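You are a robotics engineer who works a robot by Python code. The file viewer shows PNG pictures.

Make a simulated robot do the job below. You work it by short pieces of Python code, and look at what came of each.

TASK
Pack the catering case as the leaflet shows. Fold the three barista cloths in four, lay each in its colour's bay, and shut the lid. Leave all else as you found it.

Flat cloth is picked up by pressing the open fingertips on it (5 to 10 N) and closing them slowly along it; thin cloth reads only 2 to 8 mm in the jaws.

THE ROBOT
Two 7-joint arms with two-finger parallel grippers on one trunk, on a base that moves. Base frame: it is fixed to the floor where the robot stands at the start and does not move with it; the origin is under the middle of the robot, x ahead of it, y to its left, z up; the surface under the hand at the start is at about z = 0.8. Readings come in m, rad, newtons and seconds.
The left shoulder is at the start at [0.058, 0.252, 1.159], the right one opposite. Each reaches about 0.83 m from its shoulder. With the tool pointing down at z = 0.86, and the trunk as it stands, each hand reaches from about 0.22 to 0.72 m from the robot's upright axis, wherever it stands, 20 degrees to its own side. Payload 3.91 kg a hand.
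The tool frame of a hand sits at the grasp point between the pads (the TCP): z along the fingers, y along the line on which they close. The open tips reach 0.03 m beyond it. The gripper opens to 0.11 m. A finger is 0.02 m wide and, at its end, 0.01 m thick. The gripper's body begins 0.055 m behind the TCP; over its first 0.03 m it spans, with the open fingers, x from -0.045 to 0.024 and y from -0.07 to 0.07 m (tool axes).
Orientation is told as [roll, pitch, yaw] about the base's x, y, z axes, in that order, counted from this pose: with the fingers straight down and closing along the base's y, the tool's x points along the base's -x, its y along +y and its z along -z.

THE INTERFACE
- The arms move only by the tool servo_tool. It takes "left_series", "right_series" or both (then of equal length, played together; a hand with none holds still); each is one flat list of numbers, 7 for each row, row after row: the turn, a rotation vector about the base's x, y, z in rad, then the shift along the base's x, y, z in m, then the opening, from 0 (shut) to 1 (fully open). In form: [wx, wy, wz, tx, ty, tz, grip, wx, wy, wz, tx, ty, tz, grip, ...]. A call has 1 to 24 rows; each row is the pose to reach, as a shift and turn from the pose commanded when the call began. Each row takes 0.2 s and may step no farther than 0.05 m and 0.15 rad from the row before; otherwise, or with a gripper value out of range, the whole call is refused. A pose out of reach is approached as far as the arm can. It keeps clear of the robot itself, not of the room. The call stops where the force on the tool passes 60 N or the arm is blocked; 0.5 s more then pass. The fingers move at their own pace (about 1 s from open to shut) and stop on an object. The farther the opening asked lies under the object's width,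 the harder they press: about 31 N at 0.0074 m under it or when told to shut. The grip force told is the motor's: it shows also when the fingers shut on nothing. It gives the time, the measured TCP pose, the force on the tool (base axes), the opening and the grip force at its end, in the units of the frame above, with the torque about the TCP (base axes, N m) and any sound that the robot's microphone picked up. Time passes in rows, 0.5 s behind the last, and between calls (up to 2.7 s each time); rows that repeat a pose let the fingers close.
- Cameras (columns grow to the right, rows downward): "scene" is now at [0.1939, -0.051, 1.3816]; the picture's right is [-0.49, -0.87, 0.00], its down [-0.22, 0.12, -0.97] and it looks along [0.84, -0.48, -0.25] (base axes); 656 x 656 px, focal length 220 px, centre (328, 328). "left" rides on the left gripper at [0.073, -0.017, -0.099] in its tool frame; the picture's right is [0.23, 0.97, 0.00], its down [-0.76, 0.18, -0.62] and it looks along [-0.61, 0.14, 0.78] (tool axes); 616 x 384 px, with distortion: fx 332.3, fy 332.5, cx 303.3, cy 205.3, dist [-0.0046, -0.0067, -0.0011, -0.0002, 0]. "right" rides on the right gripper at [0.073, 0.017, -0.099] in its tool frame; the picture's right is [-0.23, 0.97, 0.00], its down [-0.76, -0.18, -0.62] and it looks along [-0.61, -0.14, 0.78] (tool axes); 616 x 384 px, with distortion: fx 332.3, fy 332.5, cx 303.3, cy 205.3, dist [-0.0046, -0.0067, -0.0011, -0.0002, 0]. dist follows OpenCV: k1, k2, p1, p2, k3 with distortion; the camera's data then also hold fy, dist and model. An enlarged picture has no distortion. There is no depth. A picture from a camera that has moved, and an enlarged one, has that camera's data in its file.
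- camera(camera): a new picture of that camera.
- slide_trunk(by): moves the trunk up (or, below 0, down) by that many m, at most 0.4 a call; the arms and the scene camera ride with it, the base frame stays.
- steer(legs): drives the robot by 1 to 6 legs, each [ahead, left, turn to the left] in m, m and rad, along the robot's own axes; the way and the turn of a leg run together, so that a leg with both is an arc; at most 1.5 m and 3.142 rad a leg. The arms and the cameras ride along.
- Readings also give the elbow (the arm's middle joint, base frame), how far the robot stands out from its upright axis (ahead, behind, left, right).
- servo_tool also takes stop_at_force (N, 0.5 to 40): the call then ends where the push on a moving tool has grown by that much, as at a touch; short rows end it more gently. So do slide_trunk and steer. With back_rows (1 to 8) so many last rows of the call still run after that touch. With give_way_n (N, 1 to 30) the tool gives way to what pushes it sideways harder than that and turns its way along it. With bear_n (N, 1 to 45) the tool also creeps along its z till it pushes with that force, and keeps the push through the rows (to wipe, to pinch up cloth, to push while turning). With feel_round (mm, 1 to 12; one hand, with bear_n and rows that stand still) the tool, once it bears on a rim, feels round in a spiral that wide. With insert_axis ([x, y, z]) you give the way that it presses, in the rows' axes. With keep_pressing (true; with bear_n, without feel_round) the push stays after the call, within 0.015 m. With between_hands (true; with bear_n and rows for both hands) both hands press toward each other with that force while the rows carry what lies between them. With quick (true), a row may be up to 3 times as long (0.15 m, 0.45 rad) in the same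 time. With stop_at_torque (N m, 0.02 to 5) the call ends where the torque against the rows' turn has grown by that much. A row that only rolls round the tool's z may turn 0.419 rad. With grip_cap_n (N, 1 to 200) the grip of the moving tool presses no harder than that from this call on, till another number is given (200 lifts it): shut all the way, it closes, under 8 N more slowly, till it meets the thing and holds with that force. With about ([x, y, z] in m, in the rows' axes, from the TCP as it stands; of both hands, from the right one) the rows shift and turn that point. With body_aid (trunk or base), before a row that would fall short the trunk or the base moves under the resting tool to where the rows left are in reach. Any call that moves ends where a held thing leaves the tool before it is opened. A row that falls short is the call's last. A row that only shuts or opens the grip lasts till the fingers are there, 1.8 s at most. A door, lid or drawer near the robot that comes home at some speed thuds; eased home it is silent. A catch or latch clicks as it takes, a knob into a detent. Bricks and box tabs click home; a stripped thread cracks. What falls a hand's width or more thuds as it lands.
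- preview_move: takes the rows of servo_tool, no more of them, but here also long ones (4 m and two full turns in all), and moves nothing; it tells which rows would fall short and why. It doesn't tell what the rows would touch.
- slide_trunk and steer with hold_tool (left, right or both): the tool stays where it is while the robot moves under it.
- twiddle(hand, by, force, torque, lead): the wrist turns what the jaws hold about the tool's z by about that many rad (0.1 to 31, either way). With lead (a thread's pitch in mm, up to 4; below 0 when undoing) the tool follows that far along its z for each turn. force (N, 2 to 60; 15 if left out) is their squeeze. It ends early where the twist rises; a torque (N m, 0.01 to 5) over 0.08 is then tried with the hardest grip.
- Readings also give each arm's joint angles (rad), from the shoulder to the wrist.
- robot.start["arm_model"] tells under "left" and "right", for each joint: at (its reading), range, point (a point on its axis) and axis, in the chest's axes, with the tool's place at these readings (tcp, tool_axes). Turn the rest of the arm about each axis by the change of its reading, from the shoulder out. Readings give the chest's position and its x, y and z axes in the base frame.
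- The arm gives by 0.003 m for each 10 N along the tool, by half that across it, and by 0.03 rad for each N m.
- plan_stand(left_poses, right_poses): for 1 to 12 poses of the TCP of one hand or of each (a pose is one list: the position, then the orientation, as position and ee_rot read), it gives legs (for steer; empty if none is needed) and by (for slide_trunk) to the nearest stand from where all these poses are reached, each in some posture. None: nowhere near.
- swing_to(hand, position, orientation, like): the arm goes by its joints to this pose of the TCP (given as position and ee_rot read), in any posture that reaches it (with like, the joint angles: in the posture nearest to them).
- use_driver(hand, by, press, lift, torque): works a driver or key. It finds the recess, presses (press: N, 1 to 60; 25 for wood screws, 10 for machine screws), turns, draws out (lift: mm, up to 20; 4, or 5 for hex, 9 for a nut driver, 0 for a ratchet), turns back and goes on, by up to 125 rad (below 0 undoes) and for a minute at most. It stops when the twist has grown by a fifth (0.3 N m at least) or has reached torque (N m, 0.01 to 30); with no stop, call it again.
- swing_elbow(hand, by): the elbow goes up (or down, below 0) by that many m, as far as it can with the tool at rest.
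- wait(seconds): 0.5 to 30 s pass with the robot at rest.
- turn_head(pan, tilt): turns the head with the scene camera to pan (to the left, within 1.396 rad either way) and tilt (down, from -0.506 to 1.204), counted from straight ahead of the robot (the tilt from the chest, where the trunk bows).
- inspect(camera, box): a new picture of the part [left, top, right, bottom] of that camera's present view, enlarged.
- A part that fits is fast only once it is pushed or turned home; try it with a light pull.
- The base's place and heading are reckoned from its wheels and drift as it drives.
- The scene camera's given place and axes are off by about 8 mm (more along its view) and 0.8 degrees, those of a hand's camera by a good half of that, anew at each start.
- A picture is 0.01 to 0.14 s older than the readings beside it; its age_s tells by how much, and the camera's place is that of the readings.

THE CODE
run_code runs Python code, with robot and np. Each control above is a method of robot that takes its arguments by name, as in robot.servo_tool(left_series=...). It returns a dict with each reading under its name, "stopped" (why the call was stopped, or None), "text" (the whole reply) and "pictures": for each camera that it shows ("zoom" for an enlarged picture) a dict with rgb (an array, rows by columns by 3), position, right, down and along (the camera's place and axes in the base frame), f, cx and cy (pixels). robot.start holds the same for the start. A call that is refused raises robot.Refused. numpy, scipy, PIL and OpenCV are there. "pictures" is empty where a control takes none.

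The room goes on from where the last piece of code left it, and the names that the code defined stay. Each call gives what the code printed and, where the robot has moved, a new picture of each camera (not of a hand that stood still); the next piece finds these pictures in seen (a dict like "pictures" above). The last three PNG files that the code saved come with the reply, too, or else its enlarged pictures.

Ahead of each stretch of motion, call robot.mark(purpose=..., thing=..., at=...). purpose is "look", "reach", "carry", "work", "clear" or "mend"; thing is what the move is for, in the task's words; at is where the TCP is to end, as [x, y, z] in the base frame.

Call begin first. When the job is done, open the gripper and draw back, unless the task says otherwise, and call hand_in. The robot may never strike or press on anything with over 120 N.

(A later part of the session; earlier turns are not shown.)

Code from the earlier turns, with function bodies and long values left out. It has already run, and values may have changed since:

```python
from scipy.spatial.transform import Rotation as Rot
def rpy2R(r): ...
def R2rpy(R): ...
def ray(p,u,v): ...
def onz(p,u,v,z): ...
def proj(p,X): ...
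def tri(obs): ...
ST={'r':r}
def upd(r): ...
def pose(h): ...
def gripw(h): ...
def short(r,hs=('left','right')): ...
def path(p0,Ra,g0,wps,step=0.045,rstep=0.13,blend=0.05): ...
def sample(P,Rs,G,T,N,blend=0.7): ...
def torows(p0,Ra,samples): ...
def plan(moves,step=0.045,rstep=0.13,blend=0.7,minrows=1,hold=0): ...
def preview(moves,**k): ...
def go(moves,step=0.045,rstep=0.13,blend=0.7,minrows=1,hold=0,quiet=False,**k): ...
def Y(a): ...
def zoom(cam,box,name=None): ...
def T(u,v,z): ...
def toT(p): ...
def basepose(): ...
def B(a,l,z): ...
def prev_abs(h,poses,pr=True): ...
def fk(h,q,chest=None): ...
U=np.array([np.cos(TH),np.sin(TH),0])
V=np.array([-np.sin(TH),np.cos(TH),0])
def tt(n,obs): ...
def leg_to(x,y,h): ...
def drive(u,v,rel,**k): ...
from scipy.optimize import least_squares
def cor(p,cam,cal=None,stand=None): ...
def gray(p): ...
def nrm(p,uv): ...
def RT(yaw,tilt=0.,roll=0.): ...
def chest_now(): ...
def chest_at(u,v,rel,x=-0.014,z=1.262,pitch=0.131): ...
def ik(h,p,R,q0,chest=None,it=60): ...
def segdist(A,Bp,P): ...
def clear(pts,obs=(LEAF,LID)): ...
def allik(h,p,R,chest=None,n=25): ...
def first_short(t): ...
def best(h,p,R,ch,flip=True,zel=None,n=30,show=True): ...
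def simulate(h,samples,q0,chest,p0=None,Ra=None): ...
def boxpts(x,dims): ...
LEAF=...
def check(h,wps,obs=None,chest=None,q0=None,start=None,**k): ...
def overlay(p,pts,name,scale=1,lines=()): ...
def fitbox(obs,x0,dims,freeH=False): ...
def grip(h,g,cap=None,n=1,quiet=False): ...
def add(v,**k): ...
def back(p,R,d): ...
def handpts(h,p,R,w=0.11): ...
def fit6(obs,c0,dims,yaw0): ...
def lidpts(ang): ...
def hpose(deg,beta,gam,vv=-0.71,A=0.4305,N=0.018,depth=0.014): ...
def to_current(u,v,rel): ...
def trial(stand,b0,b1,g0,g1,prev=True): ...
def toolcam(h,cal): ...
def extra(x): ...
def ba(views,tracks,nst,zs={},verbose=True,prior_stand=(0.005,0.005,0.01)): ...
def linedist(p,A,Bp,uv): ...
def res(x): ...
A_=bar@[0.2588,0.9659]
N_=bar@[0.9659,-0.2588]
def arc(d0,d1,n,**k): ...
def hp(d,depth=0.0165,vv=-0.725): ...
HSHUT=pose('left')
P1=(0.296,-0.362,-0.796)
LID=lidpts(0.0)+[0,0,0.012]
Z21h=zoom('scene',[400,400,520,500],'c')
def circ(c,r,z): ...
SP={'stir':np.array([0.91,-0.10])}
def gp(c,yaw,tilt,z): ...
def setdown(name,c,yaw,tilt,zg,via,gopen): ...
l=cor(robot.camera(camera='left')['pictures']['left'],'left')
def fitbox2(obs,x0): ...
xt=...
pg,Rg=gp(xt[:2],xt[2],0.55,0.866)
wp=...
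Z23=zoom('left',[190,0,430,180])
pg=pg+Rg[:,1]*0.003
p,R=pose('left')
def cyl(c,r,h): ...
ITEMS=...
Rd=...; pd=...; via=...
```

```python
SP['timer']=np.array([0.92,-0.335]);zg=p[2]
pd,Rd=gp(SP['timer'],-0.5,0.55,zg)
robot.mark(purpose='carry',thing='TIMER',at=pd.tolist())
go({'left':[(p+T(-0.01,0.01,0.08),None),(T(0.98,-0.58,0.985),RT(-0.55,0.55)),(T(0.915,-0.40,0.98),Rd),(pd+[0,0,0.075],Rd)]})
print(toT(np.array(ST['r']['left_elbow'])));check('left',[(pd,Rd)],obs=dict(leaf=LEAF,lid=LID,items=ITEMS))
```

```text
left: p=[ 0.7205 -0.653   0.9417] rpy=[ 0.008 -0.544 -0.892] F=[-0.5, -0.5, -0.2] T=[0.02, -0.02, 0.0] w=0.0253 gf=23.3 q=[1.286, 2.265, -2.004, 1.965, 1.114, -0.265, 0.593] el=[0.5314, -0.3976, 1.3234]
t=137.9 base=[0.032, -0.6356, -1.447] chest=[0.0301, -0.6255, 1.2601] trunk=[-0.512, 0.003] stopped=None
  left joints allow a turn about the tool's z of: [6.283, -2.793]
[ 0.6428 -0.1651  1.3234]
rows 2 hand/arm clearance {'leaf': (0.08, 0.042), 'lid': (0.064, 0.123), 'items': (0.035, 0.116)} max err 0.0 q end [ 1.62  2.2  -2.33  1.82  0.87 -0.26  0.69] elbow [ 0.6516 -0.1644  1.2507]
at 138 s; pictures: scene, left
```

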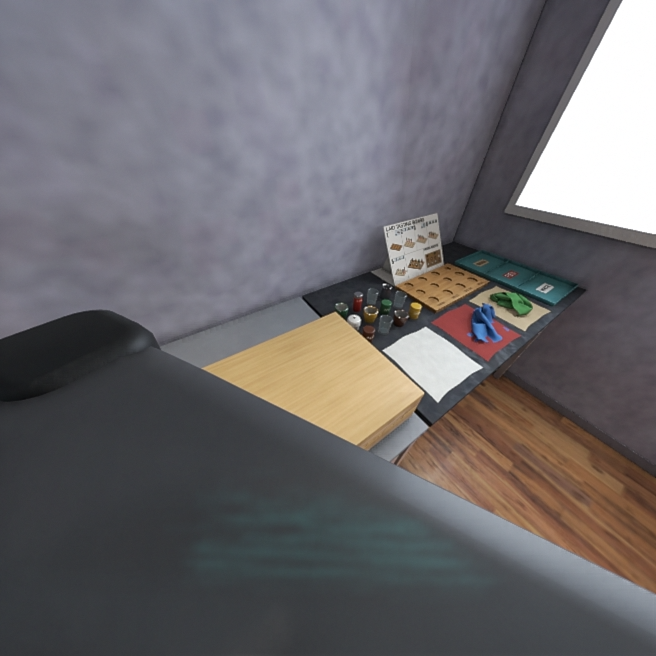

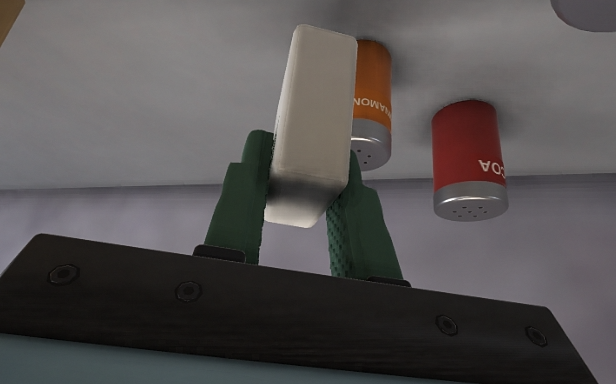

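```python
go({'left':[(pd+[0,0,0.008],Rd)]},step=0.03,quiet=True)
r=go({'left':[(pd-[0,0,0.008],Rd)]},step=0.004,stop_at_force=4)
p,R=pose('left');TIMERPOSE=(p,R);print(toT(p),zg)
robot.mark(purpose='clear',thing='TIMER',at=back(p,R,0.06).tolist())
grip('left',0.42,quiet=True)
f=to_current(*P1);pp,Rp=f(back(*HSHUT,0.11),HSHUT[1])
wp=[(p+T(-0.01,0,0.06),None,0.42),(T(0.88,-0.40,1.06),RT(-0.7,0.4),0.35),(T(0.62,-0.66,1.10),RT(-1.3,0.3),0.3),(pp,Rp,0.25)]
check('left',wp,obs=dict(leaf=LEAF,lid=LID,items=ITEMS));preview({'left':wp})
```

```text
left: p=[ 0.7175 -0.6556  0.8632] rpy=[-0.005 -0.551 -0.893] F=[-0.5, -0.3, 0.2] T=[-0.02, -0.03, 0.02] w=0.0253 gf=23.1 q=[1.616, 2.192, -2.33, 1.82, 0.86, -0.25, 0.71] el=[0.5408, -0.3977, 1.2514]
t=140.5 base=[0.032, -0.6356, -1.447] chest=[0.03, -0.6254, 1.2601] trunk=[-0.512, 0.002] stopped=stopped in row 4 (left hand): the force on the tool changed by as much as was asked; the commanded pose now lies on the row's line, as far along as the tool got
  left joints allow a turn about the tool's z of: [6.283, -2.967]
  stopped in row 4 (left hand): the force on the tool changed by as much as was asked; the commanded pose now lies on the row's line, as far along as the tool got
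[ 0.9132 -0.3327  0.8632] 0.8637
rows 23 hand/arm clearance {'leaf': (0.062, 0.052), 'lid': (0.054, 0.135), 'items': (0.03, 0.136)} max err 0.058 q end [ 1.36 -0.19 -1.51  1.79  0.88 -1.8   1.05] elbow [ 0.5638 -0.7691  1.1515]
23 rows: left hand would fall short: row 8, 9, 10, 11, 12, 13, 14, 15, 16, 17, 18, 19, 20, 21, 22, 23 (row 8: joint 4 at its end (1 is at the shoulder); short by 0.011 m and 0.017 rad; another posture of the arm reaches the last pose; with body_aid the robot looks for a place from which the rows are in reach)
at 141 s; pictures: scene, left
```

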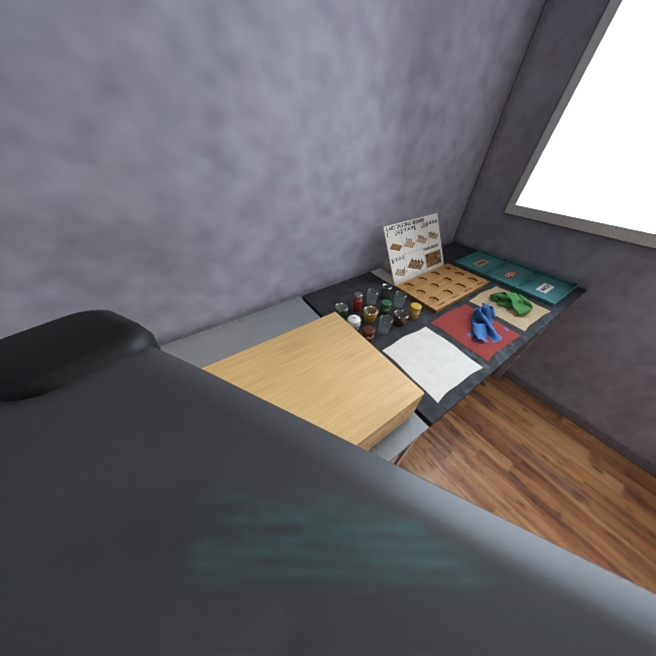

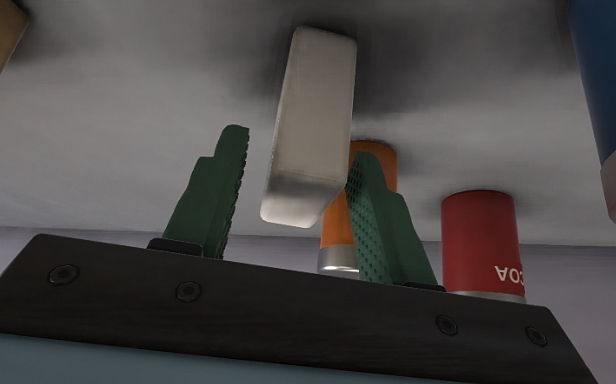

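```python
wp=[(p+T(-0.005,0,0.06),None,0.42),(T(0.90,-0.42,1.04),RT(-0.6,0.4),0.35),(T(0.80,-0.70,1.06),RT(-1.1,0.3),0.3),(T(0.55,-0.90,1.06),RT(-1.6,0.3),0.25)]
check('left',wp,obs=dict(leaf=LEAF,lid=LID,items=ITEMS));t=preview({'left':wp})
if 'every row' in t:
    robot.mark(purpose='reach',thing='lid handle',at=HSHUT[0].tolist())
    go({'left':wp},quiet=True)
    drive(*P1)
    wp=[(back(*HSHUT,0.13),HSHUT[1],0.25),(back(*HSHUT,0.07),HSHUT[1],0.25)]
    check('left',wp);t=preview({'left':wp})
    Z24h=zoom('scene',[400,400,520,500],'a')
```

```text
rows 19 hand/arm clearance {'leaf': (0.08, 0.053), 'lid': (0.051, 0.135), 'items': (0.028, 0.136)} max err 0.0 q end [ 1.25  0.51 -1.1   2.03  1.08 -1.74  0.78] elbow [ 0.7527 -0.6346  1.1365]
19 rows: every row is in reach
left: p=[ 0.3717 -0.7965  1.0576] rpy=[-0.001 -0.299 -1.72 ] F=[0.6, 0.6, -0.7] T=[-0.01, 0.0, -0.06] w=0.0273 gf=0.1 q=[1.292, 0.525, -1.157, 2.035, 1.103, -1.693, 0.799] el=[0.61, -0.5599, 1.1457]
right: p=[-0.1046 -0.9921  1.2551] rpy=[ 0.001 -0.001 -1.174] F=[-0.1, 0.8, -0.2] T=[0.04, 0.0, 0.01] w=0.1099 gf=0.1 q=[-0.253, 2.222, 0.456, 1.637, 2.166, -1.518, 0.323] el=[-0.2914, -0.7453, 1.4455]
t=153.6 base=[0.1344, -0.4491, -1.177] chest=[0.1305, -0.4334, 1.2599] trunk=[-0.512, 0.003] stopped=None
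leg [-0.156  0.148  0.26 ] dt 8.099999999999994 base uv [ 0.2954 -0.364   0.    ] rel -0.786
rows 8 hand/arm clearance {'leaf': (0.134, 0.033), 'lid': (0.033, 0.144), 'wall': (0.505, 0.363)} max err 0.0 q end [ 1.3  -0.19 -1.55  1.69  0.81 -1.72  0.97] elbow [ 0.6226 -0.4604  1.1324]
8 rows: every row is in reach
at 154 s; pictures: scene, right, left, a.png
```

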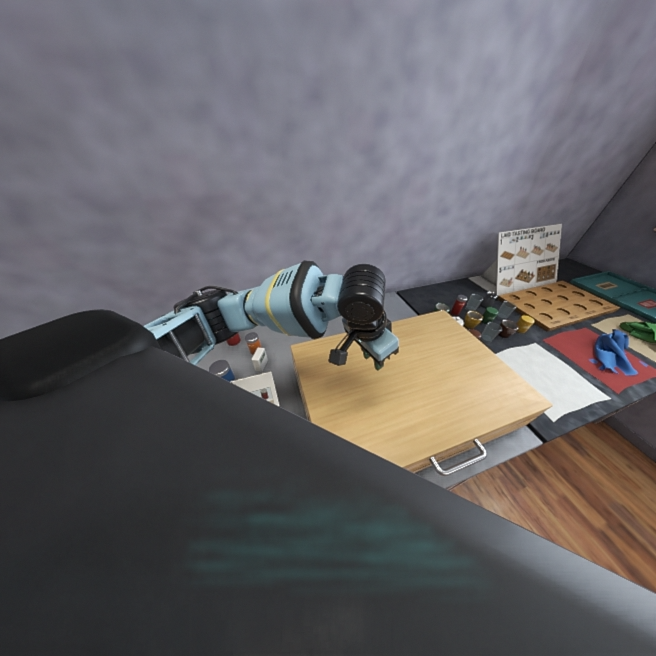

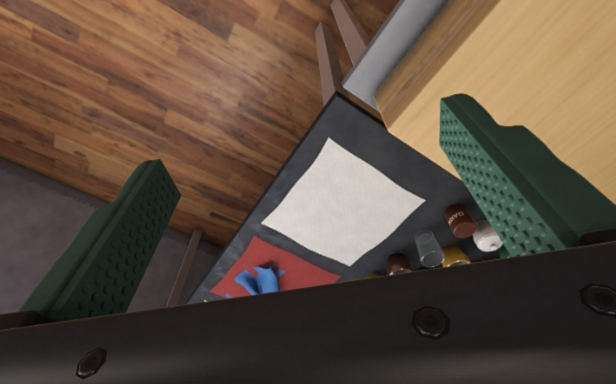

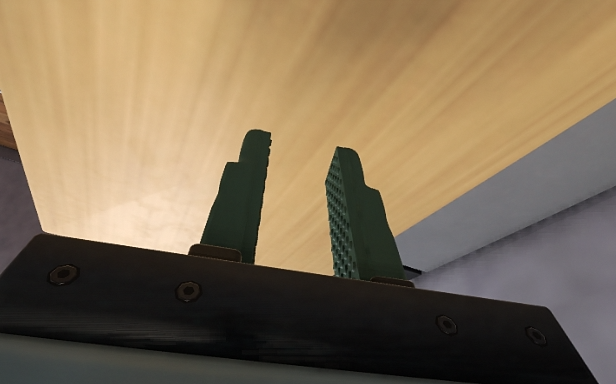

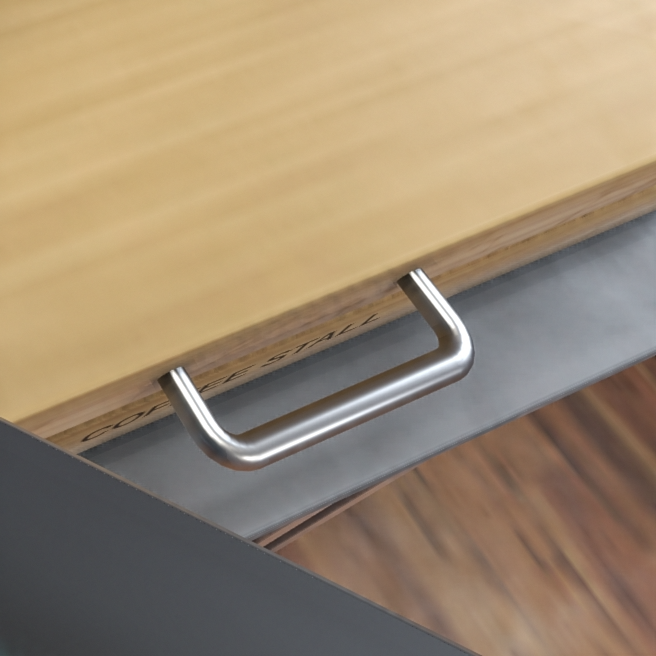

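```python
a=np.array([toT(onz(cor(Z21h,'scene'),*uv,0.903)) for uv in((168,353),(403,252),(236,441),(451,334))]);b=np.array([toT(onz(cor(Z24h,'scene'),*uv,0.903)) for uv in((181,368),(418,270),(251,459),(467,353))]);print(b-a)
DR=(b-a).mean(0);DRv=T(DR[0],DR[1],0)
r=upd(robot.swing_elbow(hand='left',by=0.14));print(toT(np.array(r['left_elbow'])))
ph=HSHUT[0]+DRv-[0,0,0.002];Rh=HSHUT[1]
wp=[(back(ph,Rh,0.12),Rh,0.25),(back(ph,Rh,0.05),Rh,0.25)]
check('left',wp+[(ph,Rh,0.25)]);go({'left':wp})
Z25=zoom('left',[200,0,420,200]);overlay(cor(Z25,'left'),[],'a',1.5,[[T(0.4231+DR[0],v,0.903) for v in(-0.66,-0.78)]])
```

```text
[[ 0.0005 -0.0017  0.    ]
 [ 0.0006 -0.0005  0.    ]
 [ 0.0001 -0.0021  0.    ]
 [ 0.0008 -0.0011  0.    ]]
[ 0.7927 -0.2799  1.2876]
rows 9 hand/arm clearance {'leaf': (0.135, 0.131), 'lid': (-0.0, 0.122), 'wall': (0.506, 0.345)} max err 0.0 q end [ 1.61 -0.28 -1.99  1.52  1.09 -1.22  1.16] elbow [ 0.6134 -0.4892  1.2151]
left: p=[ 0.1137 -0.8051  0.9667] rpy=[ 0.22  -0.306 -2.031] F=[0.7, -0.2, -0.7] T=[0.01, 0.01, -0.05] w=0.0273 gf=0.0 q=[1.688, -0.255, -1.904, 1.641, 1.147, -1.307, 1.194] el=[0.3901, -0.6897, 1.2419]
t=157.1 base=[0.1345, -0.4489, -1.177] chest=[0.1302, -0.4336, 1.2601] trunk=[-0.512, 0.003] stopped=None
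  left joints allow a turn about the tool's z of: [1.047, -2.269]
at 157 s; pictures: scene, left, a.png
```

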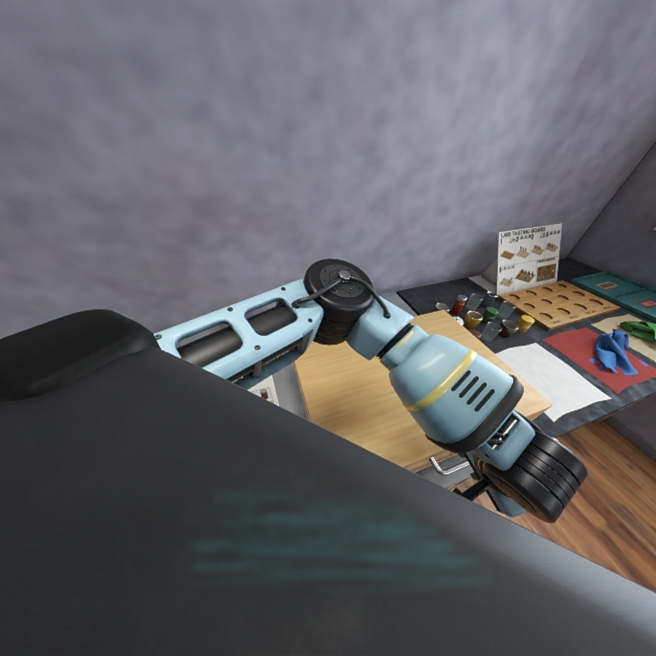

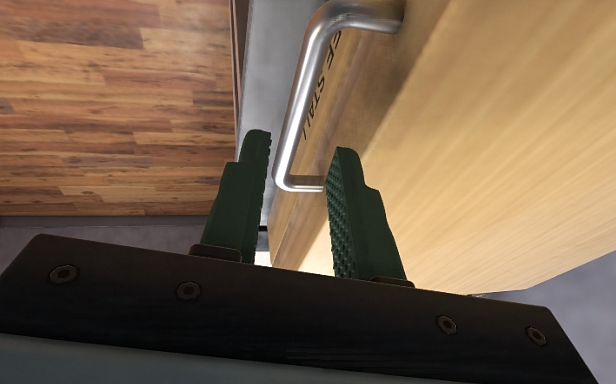

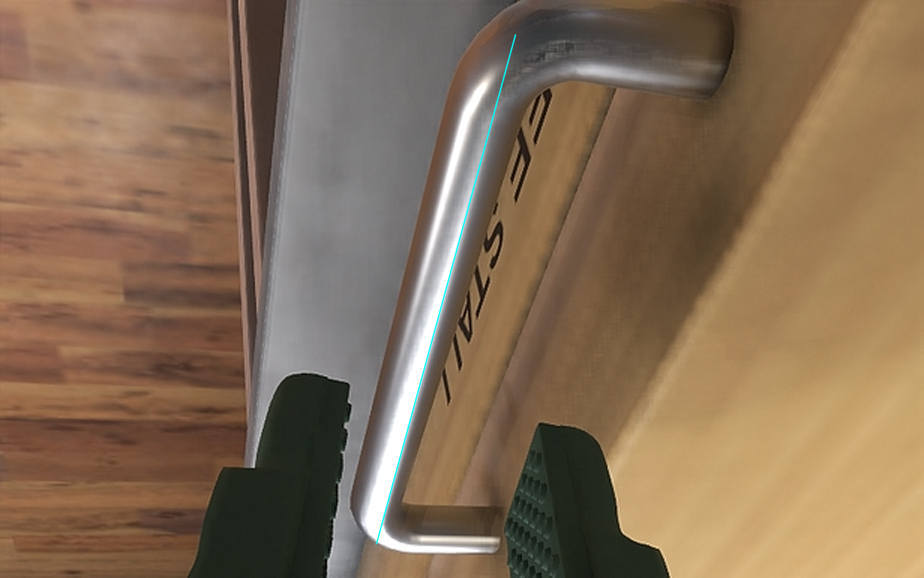

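```python
ph=ph+T(-0.001,0,0)
go({'left':[(ph,Rh,0.24)]},step=0.007,stop_at_force=5)
grip('left',0.0,40)
def hp(d,depth=0.0165,vv=-0.7265):
    p,R=hpose(d,0.2+0.25*d/105,0.3+0.3*d/105,vv=vv,A=A_,N=N_,depth=depth)
    return p+V*(-0.014*(p@U-0.983)),R
print(toT(pose('left')[0]),toT(hp(0.8)[0]))
robot.mark(purpose='work',thing='lid (raised again)',at=hp(105)[0].tolist())
r=arc(0.8,60,18)
```

```text
left: p=[ 0.1154 -0.8202  0.9174] rpy=[ 0.218 -0.306 -2.031] F=[1.3, 0.0, -0.8] T=[-0.02, 0.0, -0.03] w=0.0267 gf=0.1 q=[1.587, -0.279, -1.979, 1.517, 1.077, -1.234, 1.155] el=[0.381, -0.6846, 1.2093]
t=159.7 base=[0.1345, -0.4489, -1.177] chest=[0.1303, -0.4333, 1.2601] trunk=[-0.512, 0.003] stopped=None
  left joints allow a turn about the tool's z of: [0.524, -2.269]
left: p=[ 0.1183 -0.8201  0.9173] rpy=[ 0.222 -0.305 -2.029] F=[4.9, -0.5, 2.7] T=[-0.03, 0.03, -0.06] w=0.0115 gf=30.8 q=[1.588, -0.278, -1.979, 1.517, 1.077, -1.237, 1.154] el=[0.381, -0.6846, 1.2093]
t=160.3 base=[0.1346, -0.4489, -1.175] chest=[0.1306, -0.4341, 1.2608] trunk=[-0.512, 0.003] stopped=None
  left joints allow a turn about the tool's z of: [0.524, -2.269]
[ 0.4219 -0.7131  0.9173] [ 0.4181 -0.7137  0.919 ]
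left: p=[ 0.3277 -0.9077  1.2747] rpy=[ 0.366 -0.442 -2.141] F=[-1.8, 1.2, 0.0] T=[0.11, 0.23, 0.1] w=0.0115 gf=30.9 q=[2.114, 0.276, -1.553, 1.602, 1.459, -1.433, 0.476] el=[0.5447, -0.6083, 1.3896]
t=164.4 base=[0.1345, -0.4489, -1.177] chest=[0.1305, -0.4352, 1.2607] trunk=[-0.512, 0.003] stopped=None
  left joints allow a turn about the tool's z of: [3.491, -2.793]
F uvz [-2.1215  0.4234  0.    ]
at 164 s; pictures: scene, left
```

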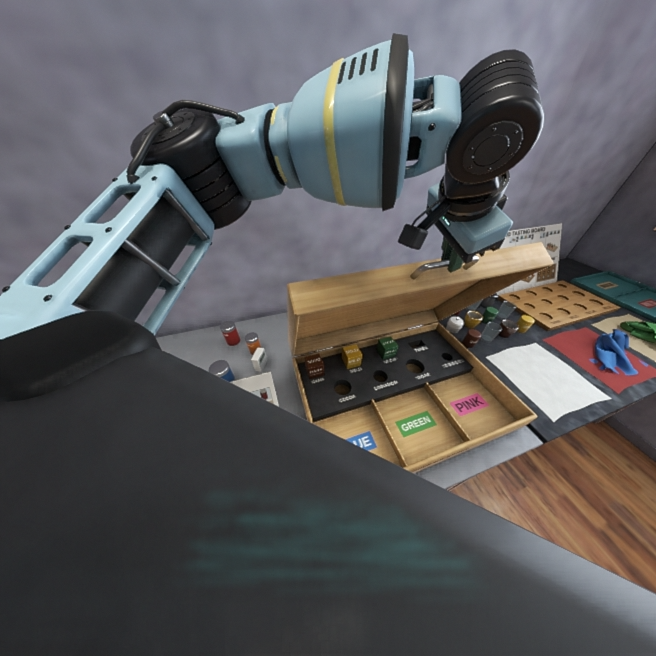

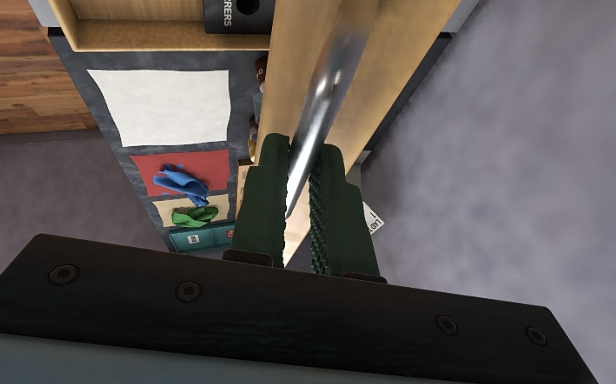

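```python
r=arc(60,101,13)
r=arc(101,105.5,7,stop_at_force=7)
print(toT(pose('left')[0]),toT(hp(105)[0]))
```

```text
left: p=[ 0.6123 -1.0275  1.3029] rpy=[ 0.533 -0.522 -2.264] F=[3.0, -3.4, 5.4] T=[0.05, 0.01, -0.3] w=0.0115 gf=30.7 q=[1.977, 0.337, -1.466, 0.737, 1.463, -1.176, -0.52] el=[0.5646, -0.6105, 1.3468]
t=167.5 base=[0.1345, -0.4489, -1.177] chest=[0.131, -0.4351, 1.2606] trunk=[-0.512, 0.003] stopped=None
  left joints allow a turn about the tool's z of: [2.443, -3.491]
F uvz [ 4.0694 -2.0001  5.4   ]
left: p=[ 0.636  -1.0375  1.2951] rpy=[ 0.528 -0.53  -2.269] F=[-0.2, 1.1, -6.0] T=[0.0, 0.03, -0.07] w=0.0115 gf=31.7 q=[1.96, 0.265, -1.426, 0.524, 1.491, -1.161, -0.681] el=[0.5468, -0.6279, 1.3452]
t=169.6 base=[0.1345, -0.4489, -1.177] chest=[0.1308, -0.4357, 1.2604] trunk=[-0.511, 0.003] stopped=stopped in row 7 (left hand): the force on the tool changed by as much as was asked; the commanded pose now lies on the row's line, as far along as the tool got
  left joints allow a turn about the tool's z of: [2.269, -3.665]
  stopped in row 7 (left hand): the force on the tool changed by as much as was asked; the commanded pose now lies on the row's line, as far along as the tool got
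F uvz [-0.6041  0.9408 -6.    ]
[ 0.9834 -0.7168  1.2951] [ 0.9834 -0.7172  1.293 ]
at 170 s; pictures: scene, left
```

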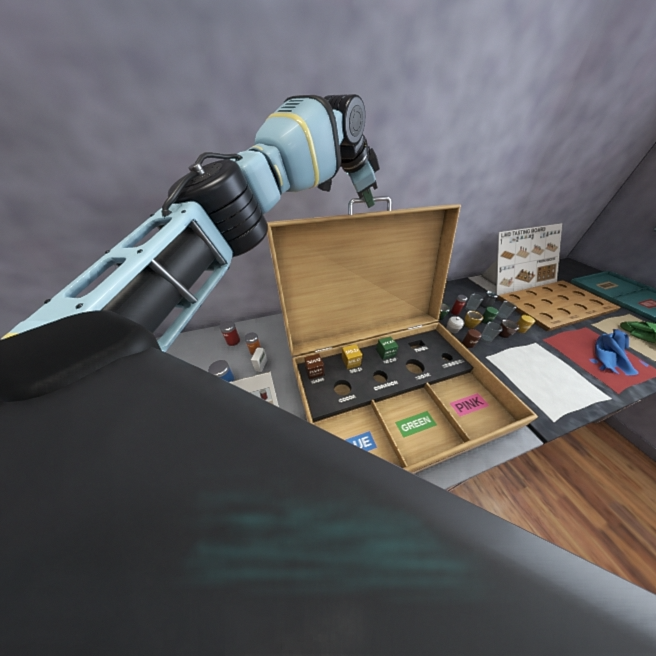

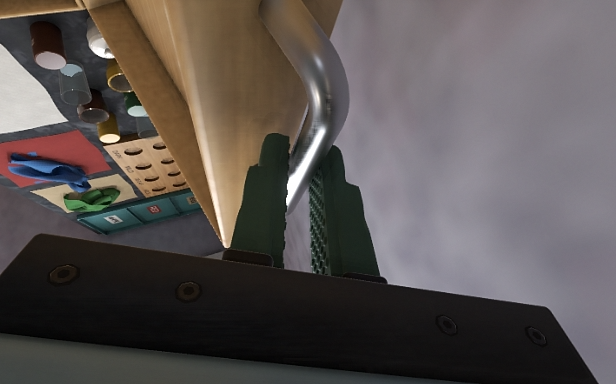

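```python
LID=lidpts(np.radians(105));p,R=pose('left')
robot.mark(purpose='clear',thing='lid handle',at=back(p,R,0.06).tolist())
grip('left',0.25,quiet=True)
pg,Rg=gp((0.921,-0.334),-0.5,0.35,0.866)
wp=[(back(p,R,0.06),None,0.25),(T(0.88,-0.52,1.35),RT(-1.2,0.5,0.2),0.3),(T(0.86,-0.30,1.22),RT(-0.8,0.4),0.4),(T(0.87,-0.29,1.04),Rg,0.45),(back(pg,Rg,0.075),Rg,0.45)]
OB=dict(leaf=LEAF,lid=LID,items=ITEMS)
check('left',wp+[(pg,Rg,0.45)],obs=OB);preview({'left':wp})
```

```text
rows 20 hand/arm clearance {'leaf': (0.07, 0.109), 'lid': (0.021, 0.086), 'items': (0.025, 0.132)} max err 0.0001 q end [ 1.5   1.25 -1.99  1.78  0.97 -0.8   1.13] elbow [ 0.7839 -0.0574  1.2193]
19 rows: every row is in reach
at 170 s; pictures: scene, left
```

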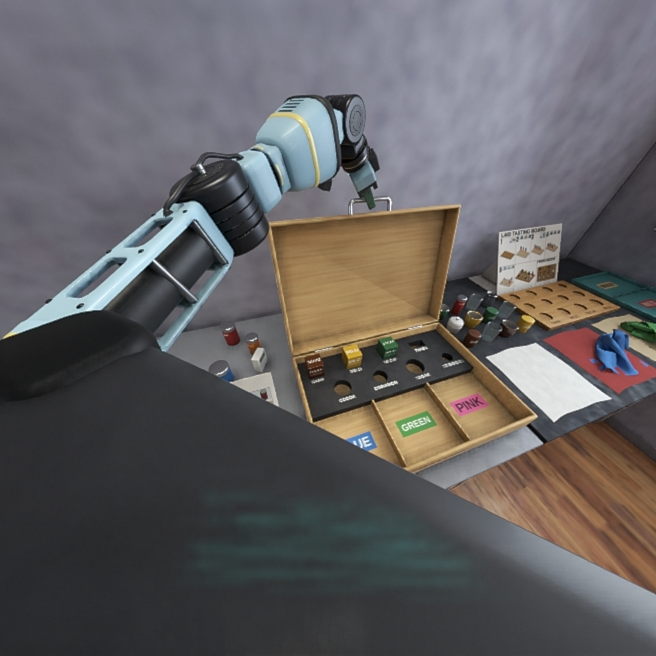

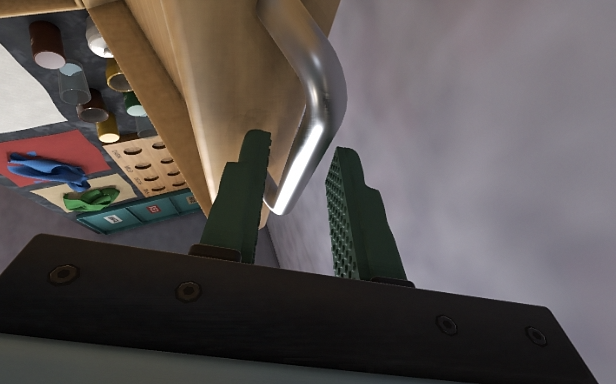

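```python
robot.mark(purpose='reach',thing='TIMER',at=pg.tolist())
go({'left':wp})
Z26=zoom('left',[190,0,430,180]);overlay(cor(Z26,'left'),boxpts([0.921,-0.334,-0.5],[0.055,0.025,0.062]).values(),'a',1.5)
```

```text
left: p=[ 0.7016 -0.6354  0.9362] rpy=[ 0.    -0.344 -0.886] F=[0.1, -0.5, 1.0] T=[-0.03, -0.01, 0.02] w=0.0495 gf=0.0 q=[1.6, 1.4, -1.92, 1.993, 1.028, -0.986, 1.086] el=[0.698, -0.3059, 1.2404]
t=174.5 base=[0.1345, -0.4489, -1.175] chest=[0.1311, -0.4326, 1.2604] trunk=[-0.511, 0.003] stopped=None
  left joints allow a turn about the tool's z of: [4.189, -1.92]
at 174 s; pictures: scene, left, a.png
```

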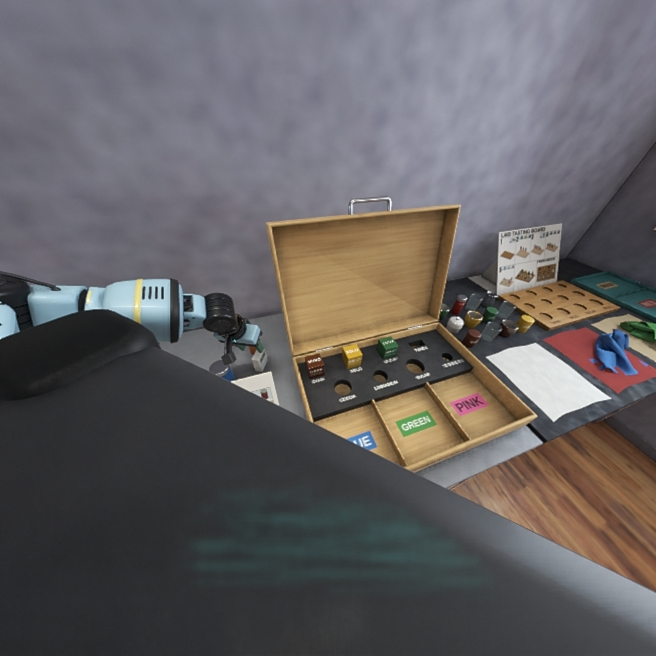

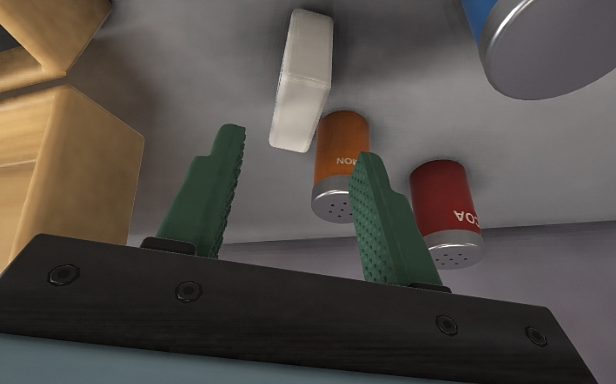

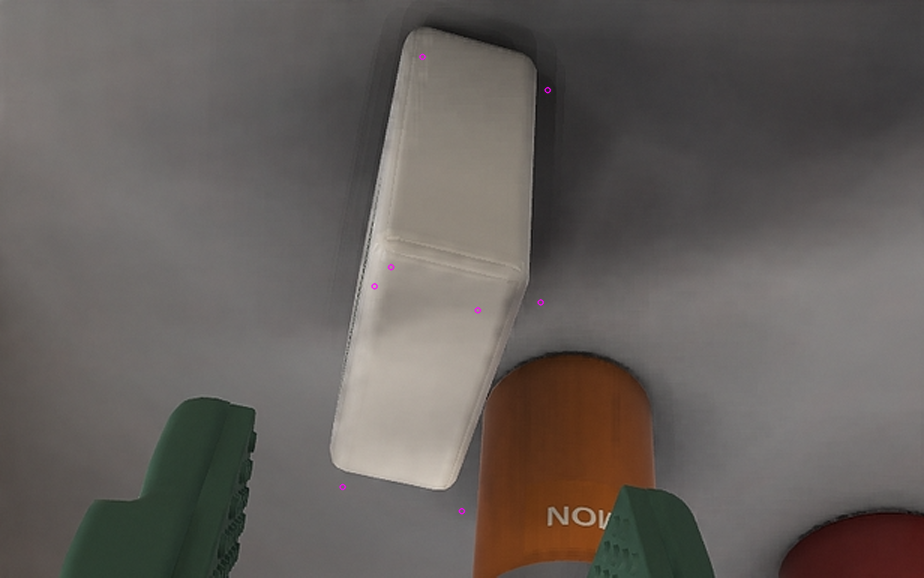

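```python
z=cor(Z26,'left')
xt=fitbox2([(z,k,a/1.5,b/1.5) for k,a,b in[('NR',376,238),('NL',531,277),('FR',328,470),('FL',452,495),('bNR',408,22),('bNL',538,58)]],[0.915,-0.334,-0.5])
pg,Rg=gp(xt[:2],xt[2],0.35,0.866);pg=pg+Rg[:,1]*0.001
go({'left':[(back(pg,Rg,0.04),Rg,0.43),(pg,Rg,0.42)]},step=0.03,quiet=True)
grip('left',0.0,28)
p,R=pose('left');HB=R.T@(T(xt[0],xt[1],0.8)-p);HB[1]=0;print(HB)
Rk=RT(-np.pi/2-0.012,0.35)
P3=(0.296,-0.53,-0.8)
tg=T(0.7967,-0.890,0.8125)-Rk@HB
f=to_current(*P3);pp,Rp=f(tg+T(-0.01,0.02,0.13),Rk);print(toT(pp))
wp=[(p+T(-0.01,0.005,0.07),None),(T(0.85,-0.33,1.02),RT(-0.9,0.35)),(T(0.79,-0.48,1.04),RT(-1.45,0.35)),(pp,Rp)]
q=check('left',wp,obs=OB)
check('left',[(tg+[0,0,0.06],Rk),(tg,Rk)],obs=OB,chest=chest_at(*P3),q0=q,start=(tg+T(-0.01,0.02,0.13),Rk))
```

```text
fit [ 0.9145 -0.3343 -0.5009  0.0548  0.0252  0.0634] rms 0.5698705491587852
left: p=[ 0.7167 -0.6523  0.8675] rpy=[ 0.003 -0.357 -0.894] F=[0.4, -0.7, -0.7] T=[-0.04, 0.01, 0.01] w=0.0252 gf=30.9 q=[1.456, 1.265, -1.946, 1.794, 0.948, -0.81, 1.134] el=[0.7042, -0.3444, 1.2163]
t=176.1 base=[0.1345, -0.4489, -1.177] chest=[0.131, -0.4324, 1.2604] trunk=[-0.511, 0.003] stopped=None
  left joints allow a turn about the tool's z of: [4.363, -1.92]
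[0.0189 0.     0.065 ]
[ 0.7908 -0.6924  1.01  ]
rows 14 hand/arm clearance {'leaf': (0.066, 0.107), 'lid': (0.049, 0.091), 'items': (0.044, 0.153)} max err 0.0 q end [ 1.65  0.45 -1.71  1.3   1.54 -1.06  0.08] elbow [ 0.7816 -0.3229  1.239 ]
rows 3 hand/arm clearance {'leaf': (0.364, 0.11), 'lid': (0.038, 0.086), 'items': (0.452, 0.364)} max err 0.0 q end [ 1.43  0.3  -1.74  0.97  1.52 -0.87 -0.1 ] elbow [ 0.7488 -0.5353  1.1663]
at 176 s; pictures: scene, left
```

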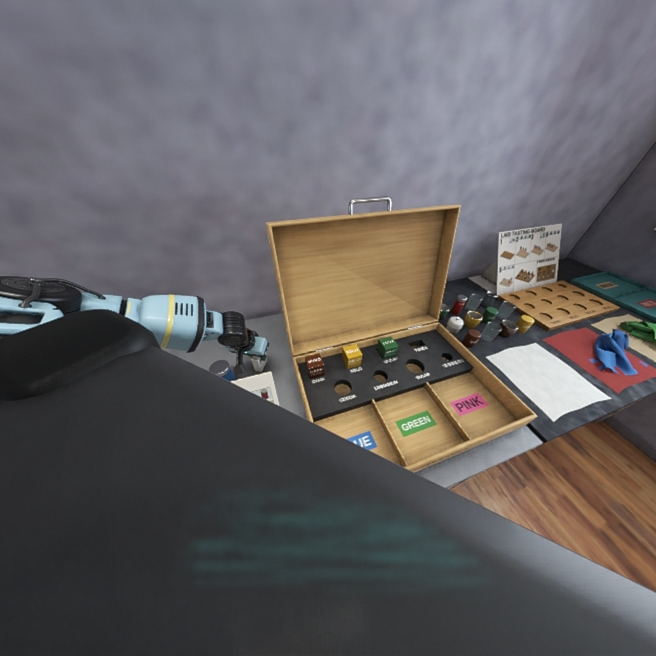

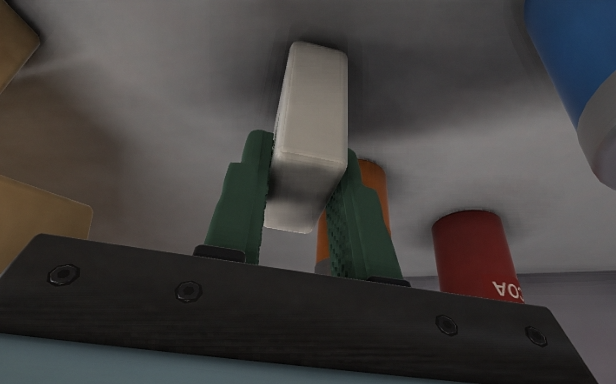

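```python
robot.mark(purpose='carry',thing='TIMER',at=tg.tolist())
go({'left':wp},quiet=True)
drive(*P3)
Z27s=zoom('scene',[290,300,470,440],'a')
Z27=zoom('left',[60,0,460,200],'b')
```

```text
left: p=[ 0.3957 -1.1007  1.007 ] rpy=[-0.003 -0.346 -1.975] F=[-0.8, 0.0, -0.4] T=[0.0, 0.0, 0.03] w=0.0251 gf=31.1 q=[1.674, 0.449, -1.745, 1.304, 1.567, -1.035, 0.079] el=[0.532, -0.7608, 1.2426]
right: p=[-0.1802 -1.1435  1.2543] rpy=[ 0.002  0.002 -1.19 ] F=[-0.4, -0.5, 0.8] T=[0.03, 0.04, 0.01] w=0.1099 gf=0.1 q=[-0.25, 2.222, 0.454, 1.637, 2.166, -1.52, 0.325] el=[-0.3598, -0.8927, 1.4414]
t=181.4 base=[0.0708, -0.6002, -1.194] chest=[0.0652, -0.5882, 1.2603] trunk=[-0.511, 0.003] stopped=None
leg [ 0.119 -0.116 -0.016] dt 2.0 base uv [ 0.2942 -0.5279  0.    ] rel -0.8029999999999999
at 181 s; pictures: scene, right, left, a.png, b.png
```

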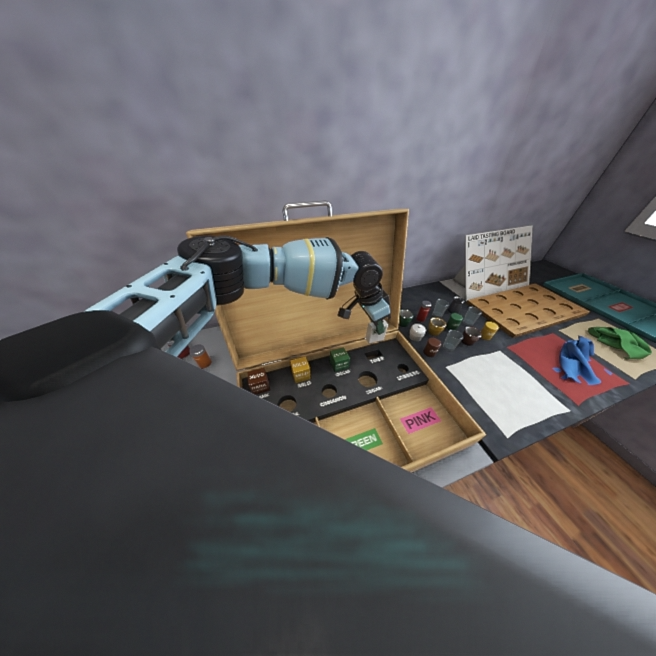

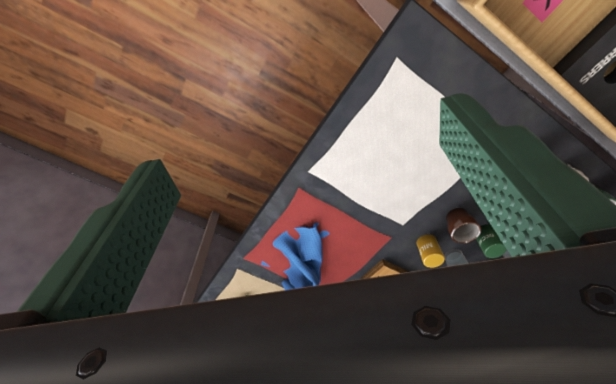

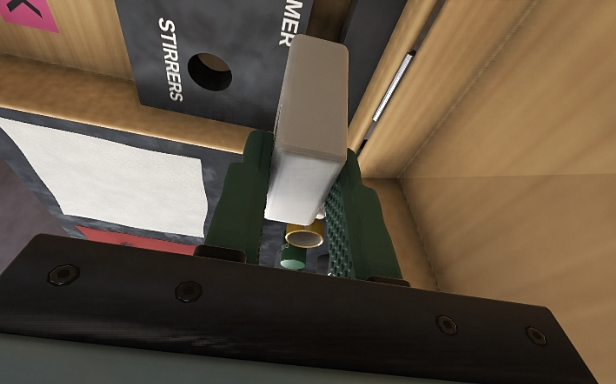

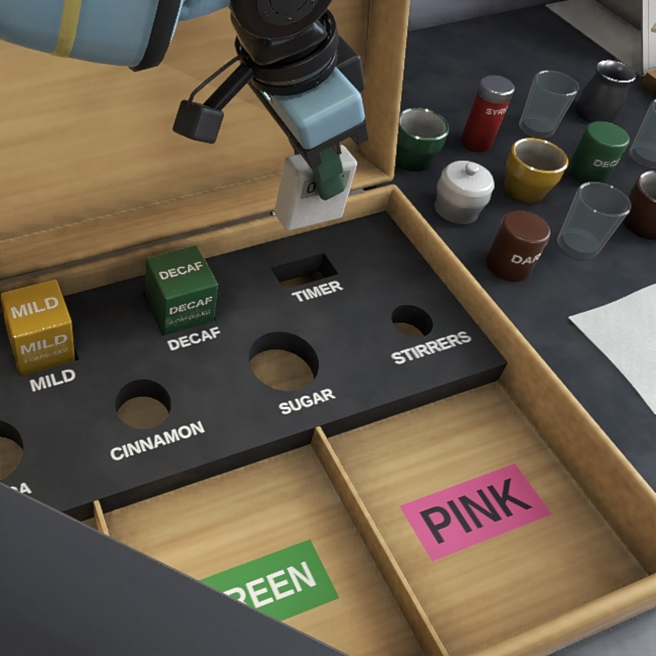

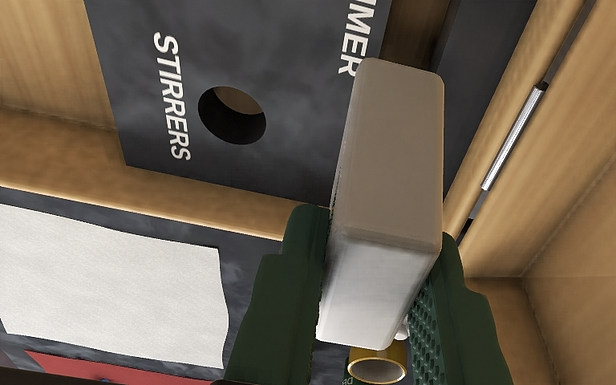

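```python
ZF=0.838
s_=cor(Z27s,'scene');z=cor(Z27,'left')
pk=np.array([toT(onz(s_,*uv,ZF)) for uv in((272,268),(326,253),(339,274),(284,289))]);print(pk,pk.mean(0))
PK=dict(timer=pk.mean(0)[:2])
for n,uv in dict(sugar=(283,361),cinn=(143,404),stir=(412,321)).items(): PK[n]=toT(onz(s_,*uv,ZF))[:2]
print(PK,'hand: stir',toT(onz(z,232,115,ZF)),'timer near edge',toT(onz(z,386,20,ZF)))
p,R=pose('left')
xb=fit6([(z,'bNR',358,53,1),(z,'bNL',446,74,1),(z,'NR',334,228,1),(z,'NL',443,252,1),(z,'FR',314,338,1),(z,'FL',388,353,1),(s_,'bNR',290,233,1),(s_,'bFR',343,218,1)],[0.79,-0.86,0.94],[0.055,0.0252,0.0634],-np.pi/2-0.012)
HB=R.T@(T(*xb[:3])-p);print(HB)
```

```text
[[ 0.8091 -0.8642  0.838 ]
 [ 0.8083 -0.9234  0.838 ]
 [ 0.7803 -0.9217  0.838 ]
 [ 0.7819 -0.8631  0.838 ]] [ 0.7949 -0.8931  0.838 ]
{'timer': array([ 0.7949, -0.8931]), 'sugar': array([ 0.7106, -0.8247]), 'cinn': array([ 0.7128, -0.6949]), 'stir': array([ 0.7087, -0.9559])} hand: stir [ 0.7099 -0.954   0.838 ] timer near edge [ 0.7811 -0.8848  0.838 ]
bottom centre [ 0.7833 -0.8726  0.9338] tilt about u,v,z [0.0396 0.0075 0.0093] rms 1.6991865577001444
[ 0.0193 -0.0018  0.0708]
at 181 s; pictures: none, as the robot has not moved
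```

```python
tg=T(0.7953,-0.892,0.8125)-Rk@HB
go({'left':[(tg+[0,0,0.07],Rk),(tg+[0,0,0.036],Rk)]},step=0.03)
Z28=zoom('left',[230,0,410,112],'a');Z28s=zoom('scene',[350,325,405,380],'b')
```

```text
left: p=[ 0.3973 -1.1231  0.9207] rpy=[-0.001 -0.349 -1.975] F=[-0.2, -0.7, -0.1] T=[-0.02, 0.02, -0.02] w=0.0251 gf=30.8 q=[1.504, 0.332, -1.73, 1.045, 1.538, -0.934, -0.058] el=[0.4995, -0.7783, 1.1867]
t=182.8 base=[0.0707, -0.6004, -1.194] chest=[0.0665, -0.5873, 1.2609] trunk=[-0.511, 0.003] stopped=None
  left joints allow a turn about the tool's z of: [2.967, -2.967]
at 183 s; pictures: scene, left, a.png, b.png
```

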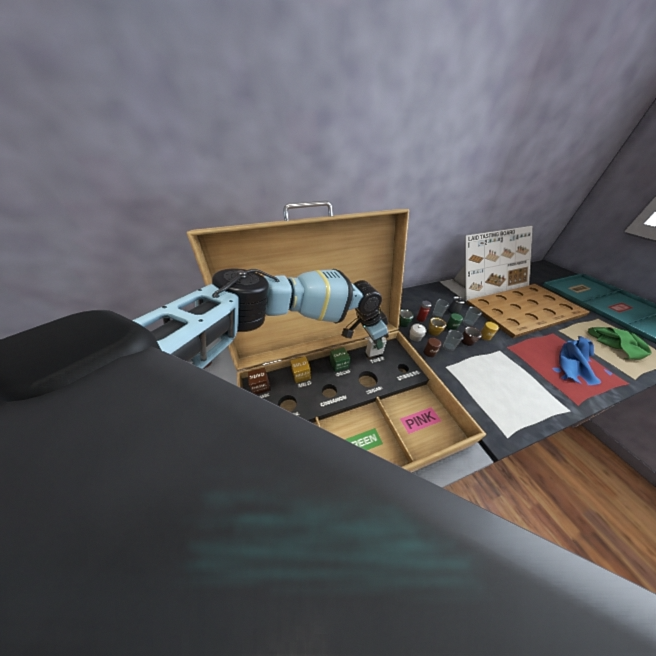

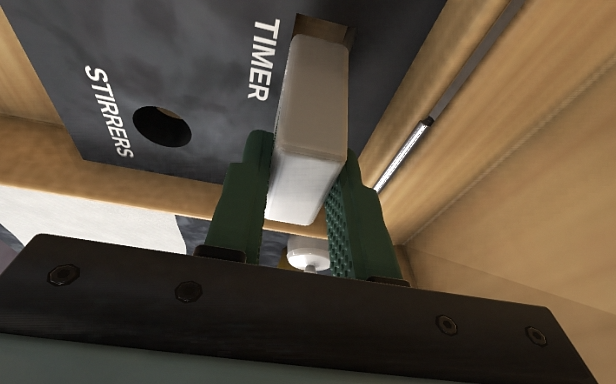

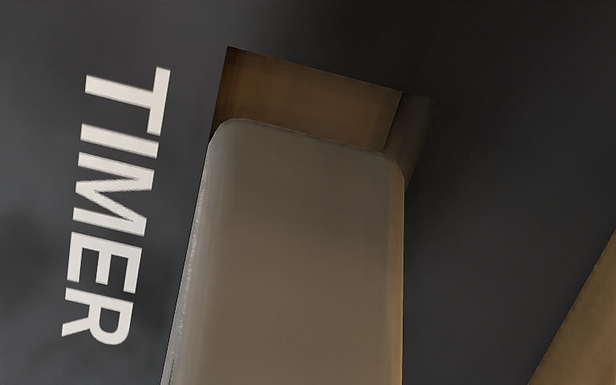

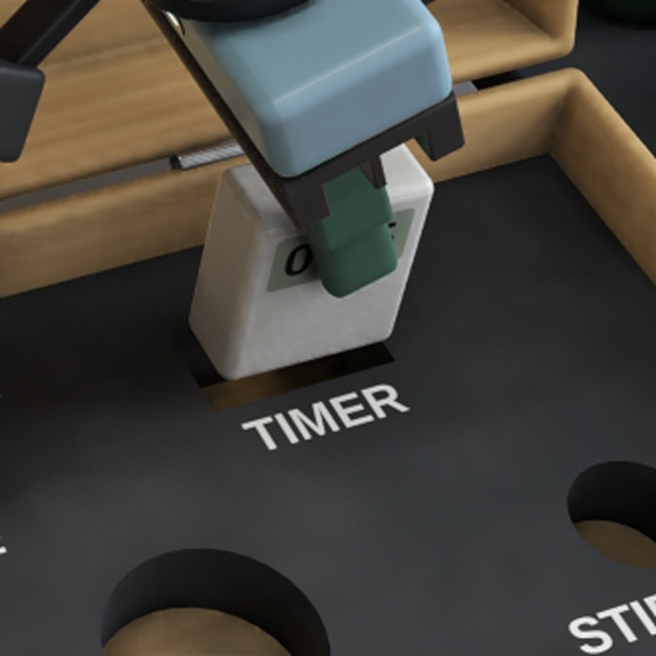

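```python
p,R=pose('left');z=cor(Z28,'left');s_=cor(Z28s,'scene');l=cor(seen['left'],'left')
print('L pocket',[toT(onz(z,*uv,ZF)) for uv in((227,46),(436,99))]);print('S pocket',[toT(onz(s_,*uv,ZF)) for uv in((215,411),(396,360),(172,338))])
xb=fit6([(z,'bNR',219,110,.6),(z,'bNL',406,158,.6),(l,'NR',276,146,1),(l,'NL',348,163,1),(l,'FR',264,219,1),(l,'FL',312,228,1),(s_,'bNR',222,384,.4),(s_,'bFR',390,338,.4),(s_,'bNL',187,322,.4),(s_,'NL',221,168,.4),(s_,'FR',437,186,.4)],[0.79,-0.89,0.85],[0.055,0.0252,0.0634],-np.pi/2-0.012)
```

```text
L pocket [array([ 0.7825, -0.8612,  0.838 ]), array([ 0.8111, -0.8613,  0.838 ])]
S pocket [array([ 0.7816, -0.8624,  0.838 ]), array([ 0.7805, -0.9217,  0.838 ]), array([ 0.8106, -0.8633,  0.838 ])]
bottom centre [ 0.795  -0.8908  0.8485] tilt about u,v,z [0.0457 0.006  0.0068] rms 1.30971884376075
at 183 s; pictures: none, as the robot has not moved
```

```python
c=T(*xb[:3]);Rc_=Rot.from_rotvec(-U*0.04).as_matrix();p2=T(0.796,-0.891,xb[2])+Rc_@(p-c);R2=Rc_@R
r=go({'left':[(p2-[0,0,0.004],R2),(p2-[0,0,0.043],R2)]},step=0.005,rstep=0.03,blend=0.3,stop_at_force=5)
print(toT(pose('left')[0]),'drop',p2[2]-pose('left')[0][2])
```

```text
left: p=[ 0.4013 -1.1219  0.8834] rpy=[ 0.    -0.389 -1.978] F=[-0.4, 0.4, -0.3] T=[0.03, -0.04, -0.02] w=0.0251 gf=31.6 q=[1.442, 0.323, -1.745, 1.002, 1.527, -0.833, -0.089] el=[0.4947, -0.7761, 1.1679]
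t=185.6 base=[0.0707, -0.6004, -1.194] chest=[0.0654, -0.5882, 1.2609] trunk=[-0.511, 0.003] stopped=stopped in row 10 (left hand): the force on the tool changed by as much as was asked; the commanded pose now lies on the row's line, as far along as the tool got
  left joints allow a turn about the tool's z of: [2.793, -3.142]
  stopped in row 10 (left hand): the force on the tool changed by as much as was asked; the commanded pose now lies on the row's line, as far along as the tool got
[ 0.7986 -0.8843  0.8834] drop 0.03708716610869445
at 186 s; pictures: scene, left
```

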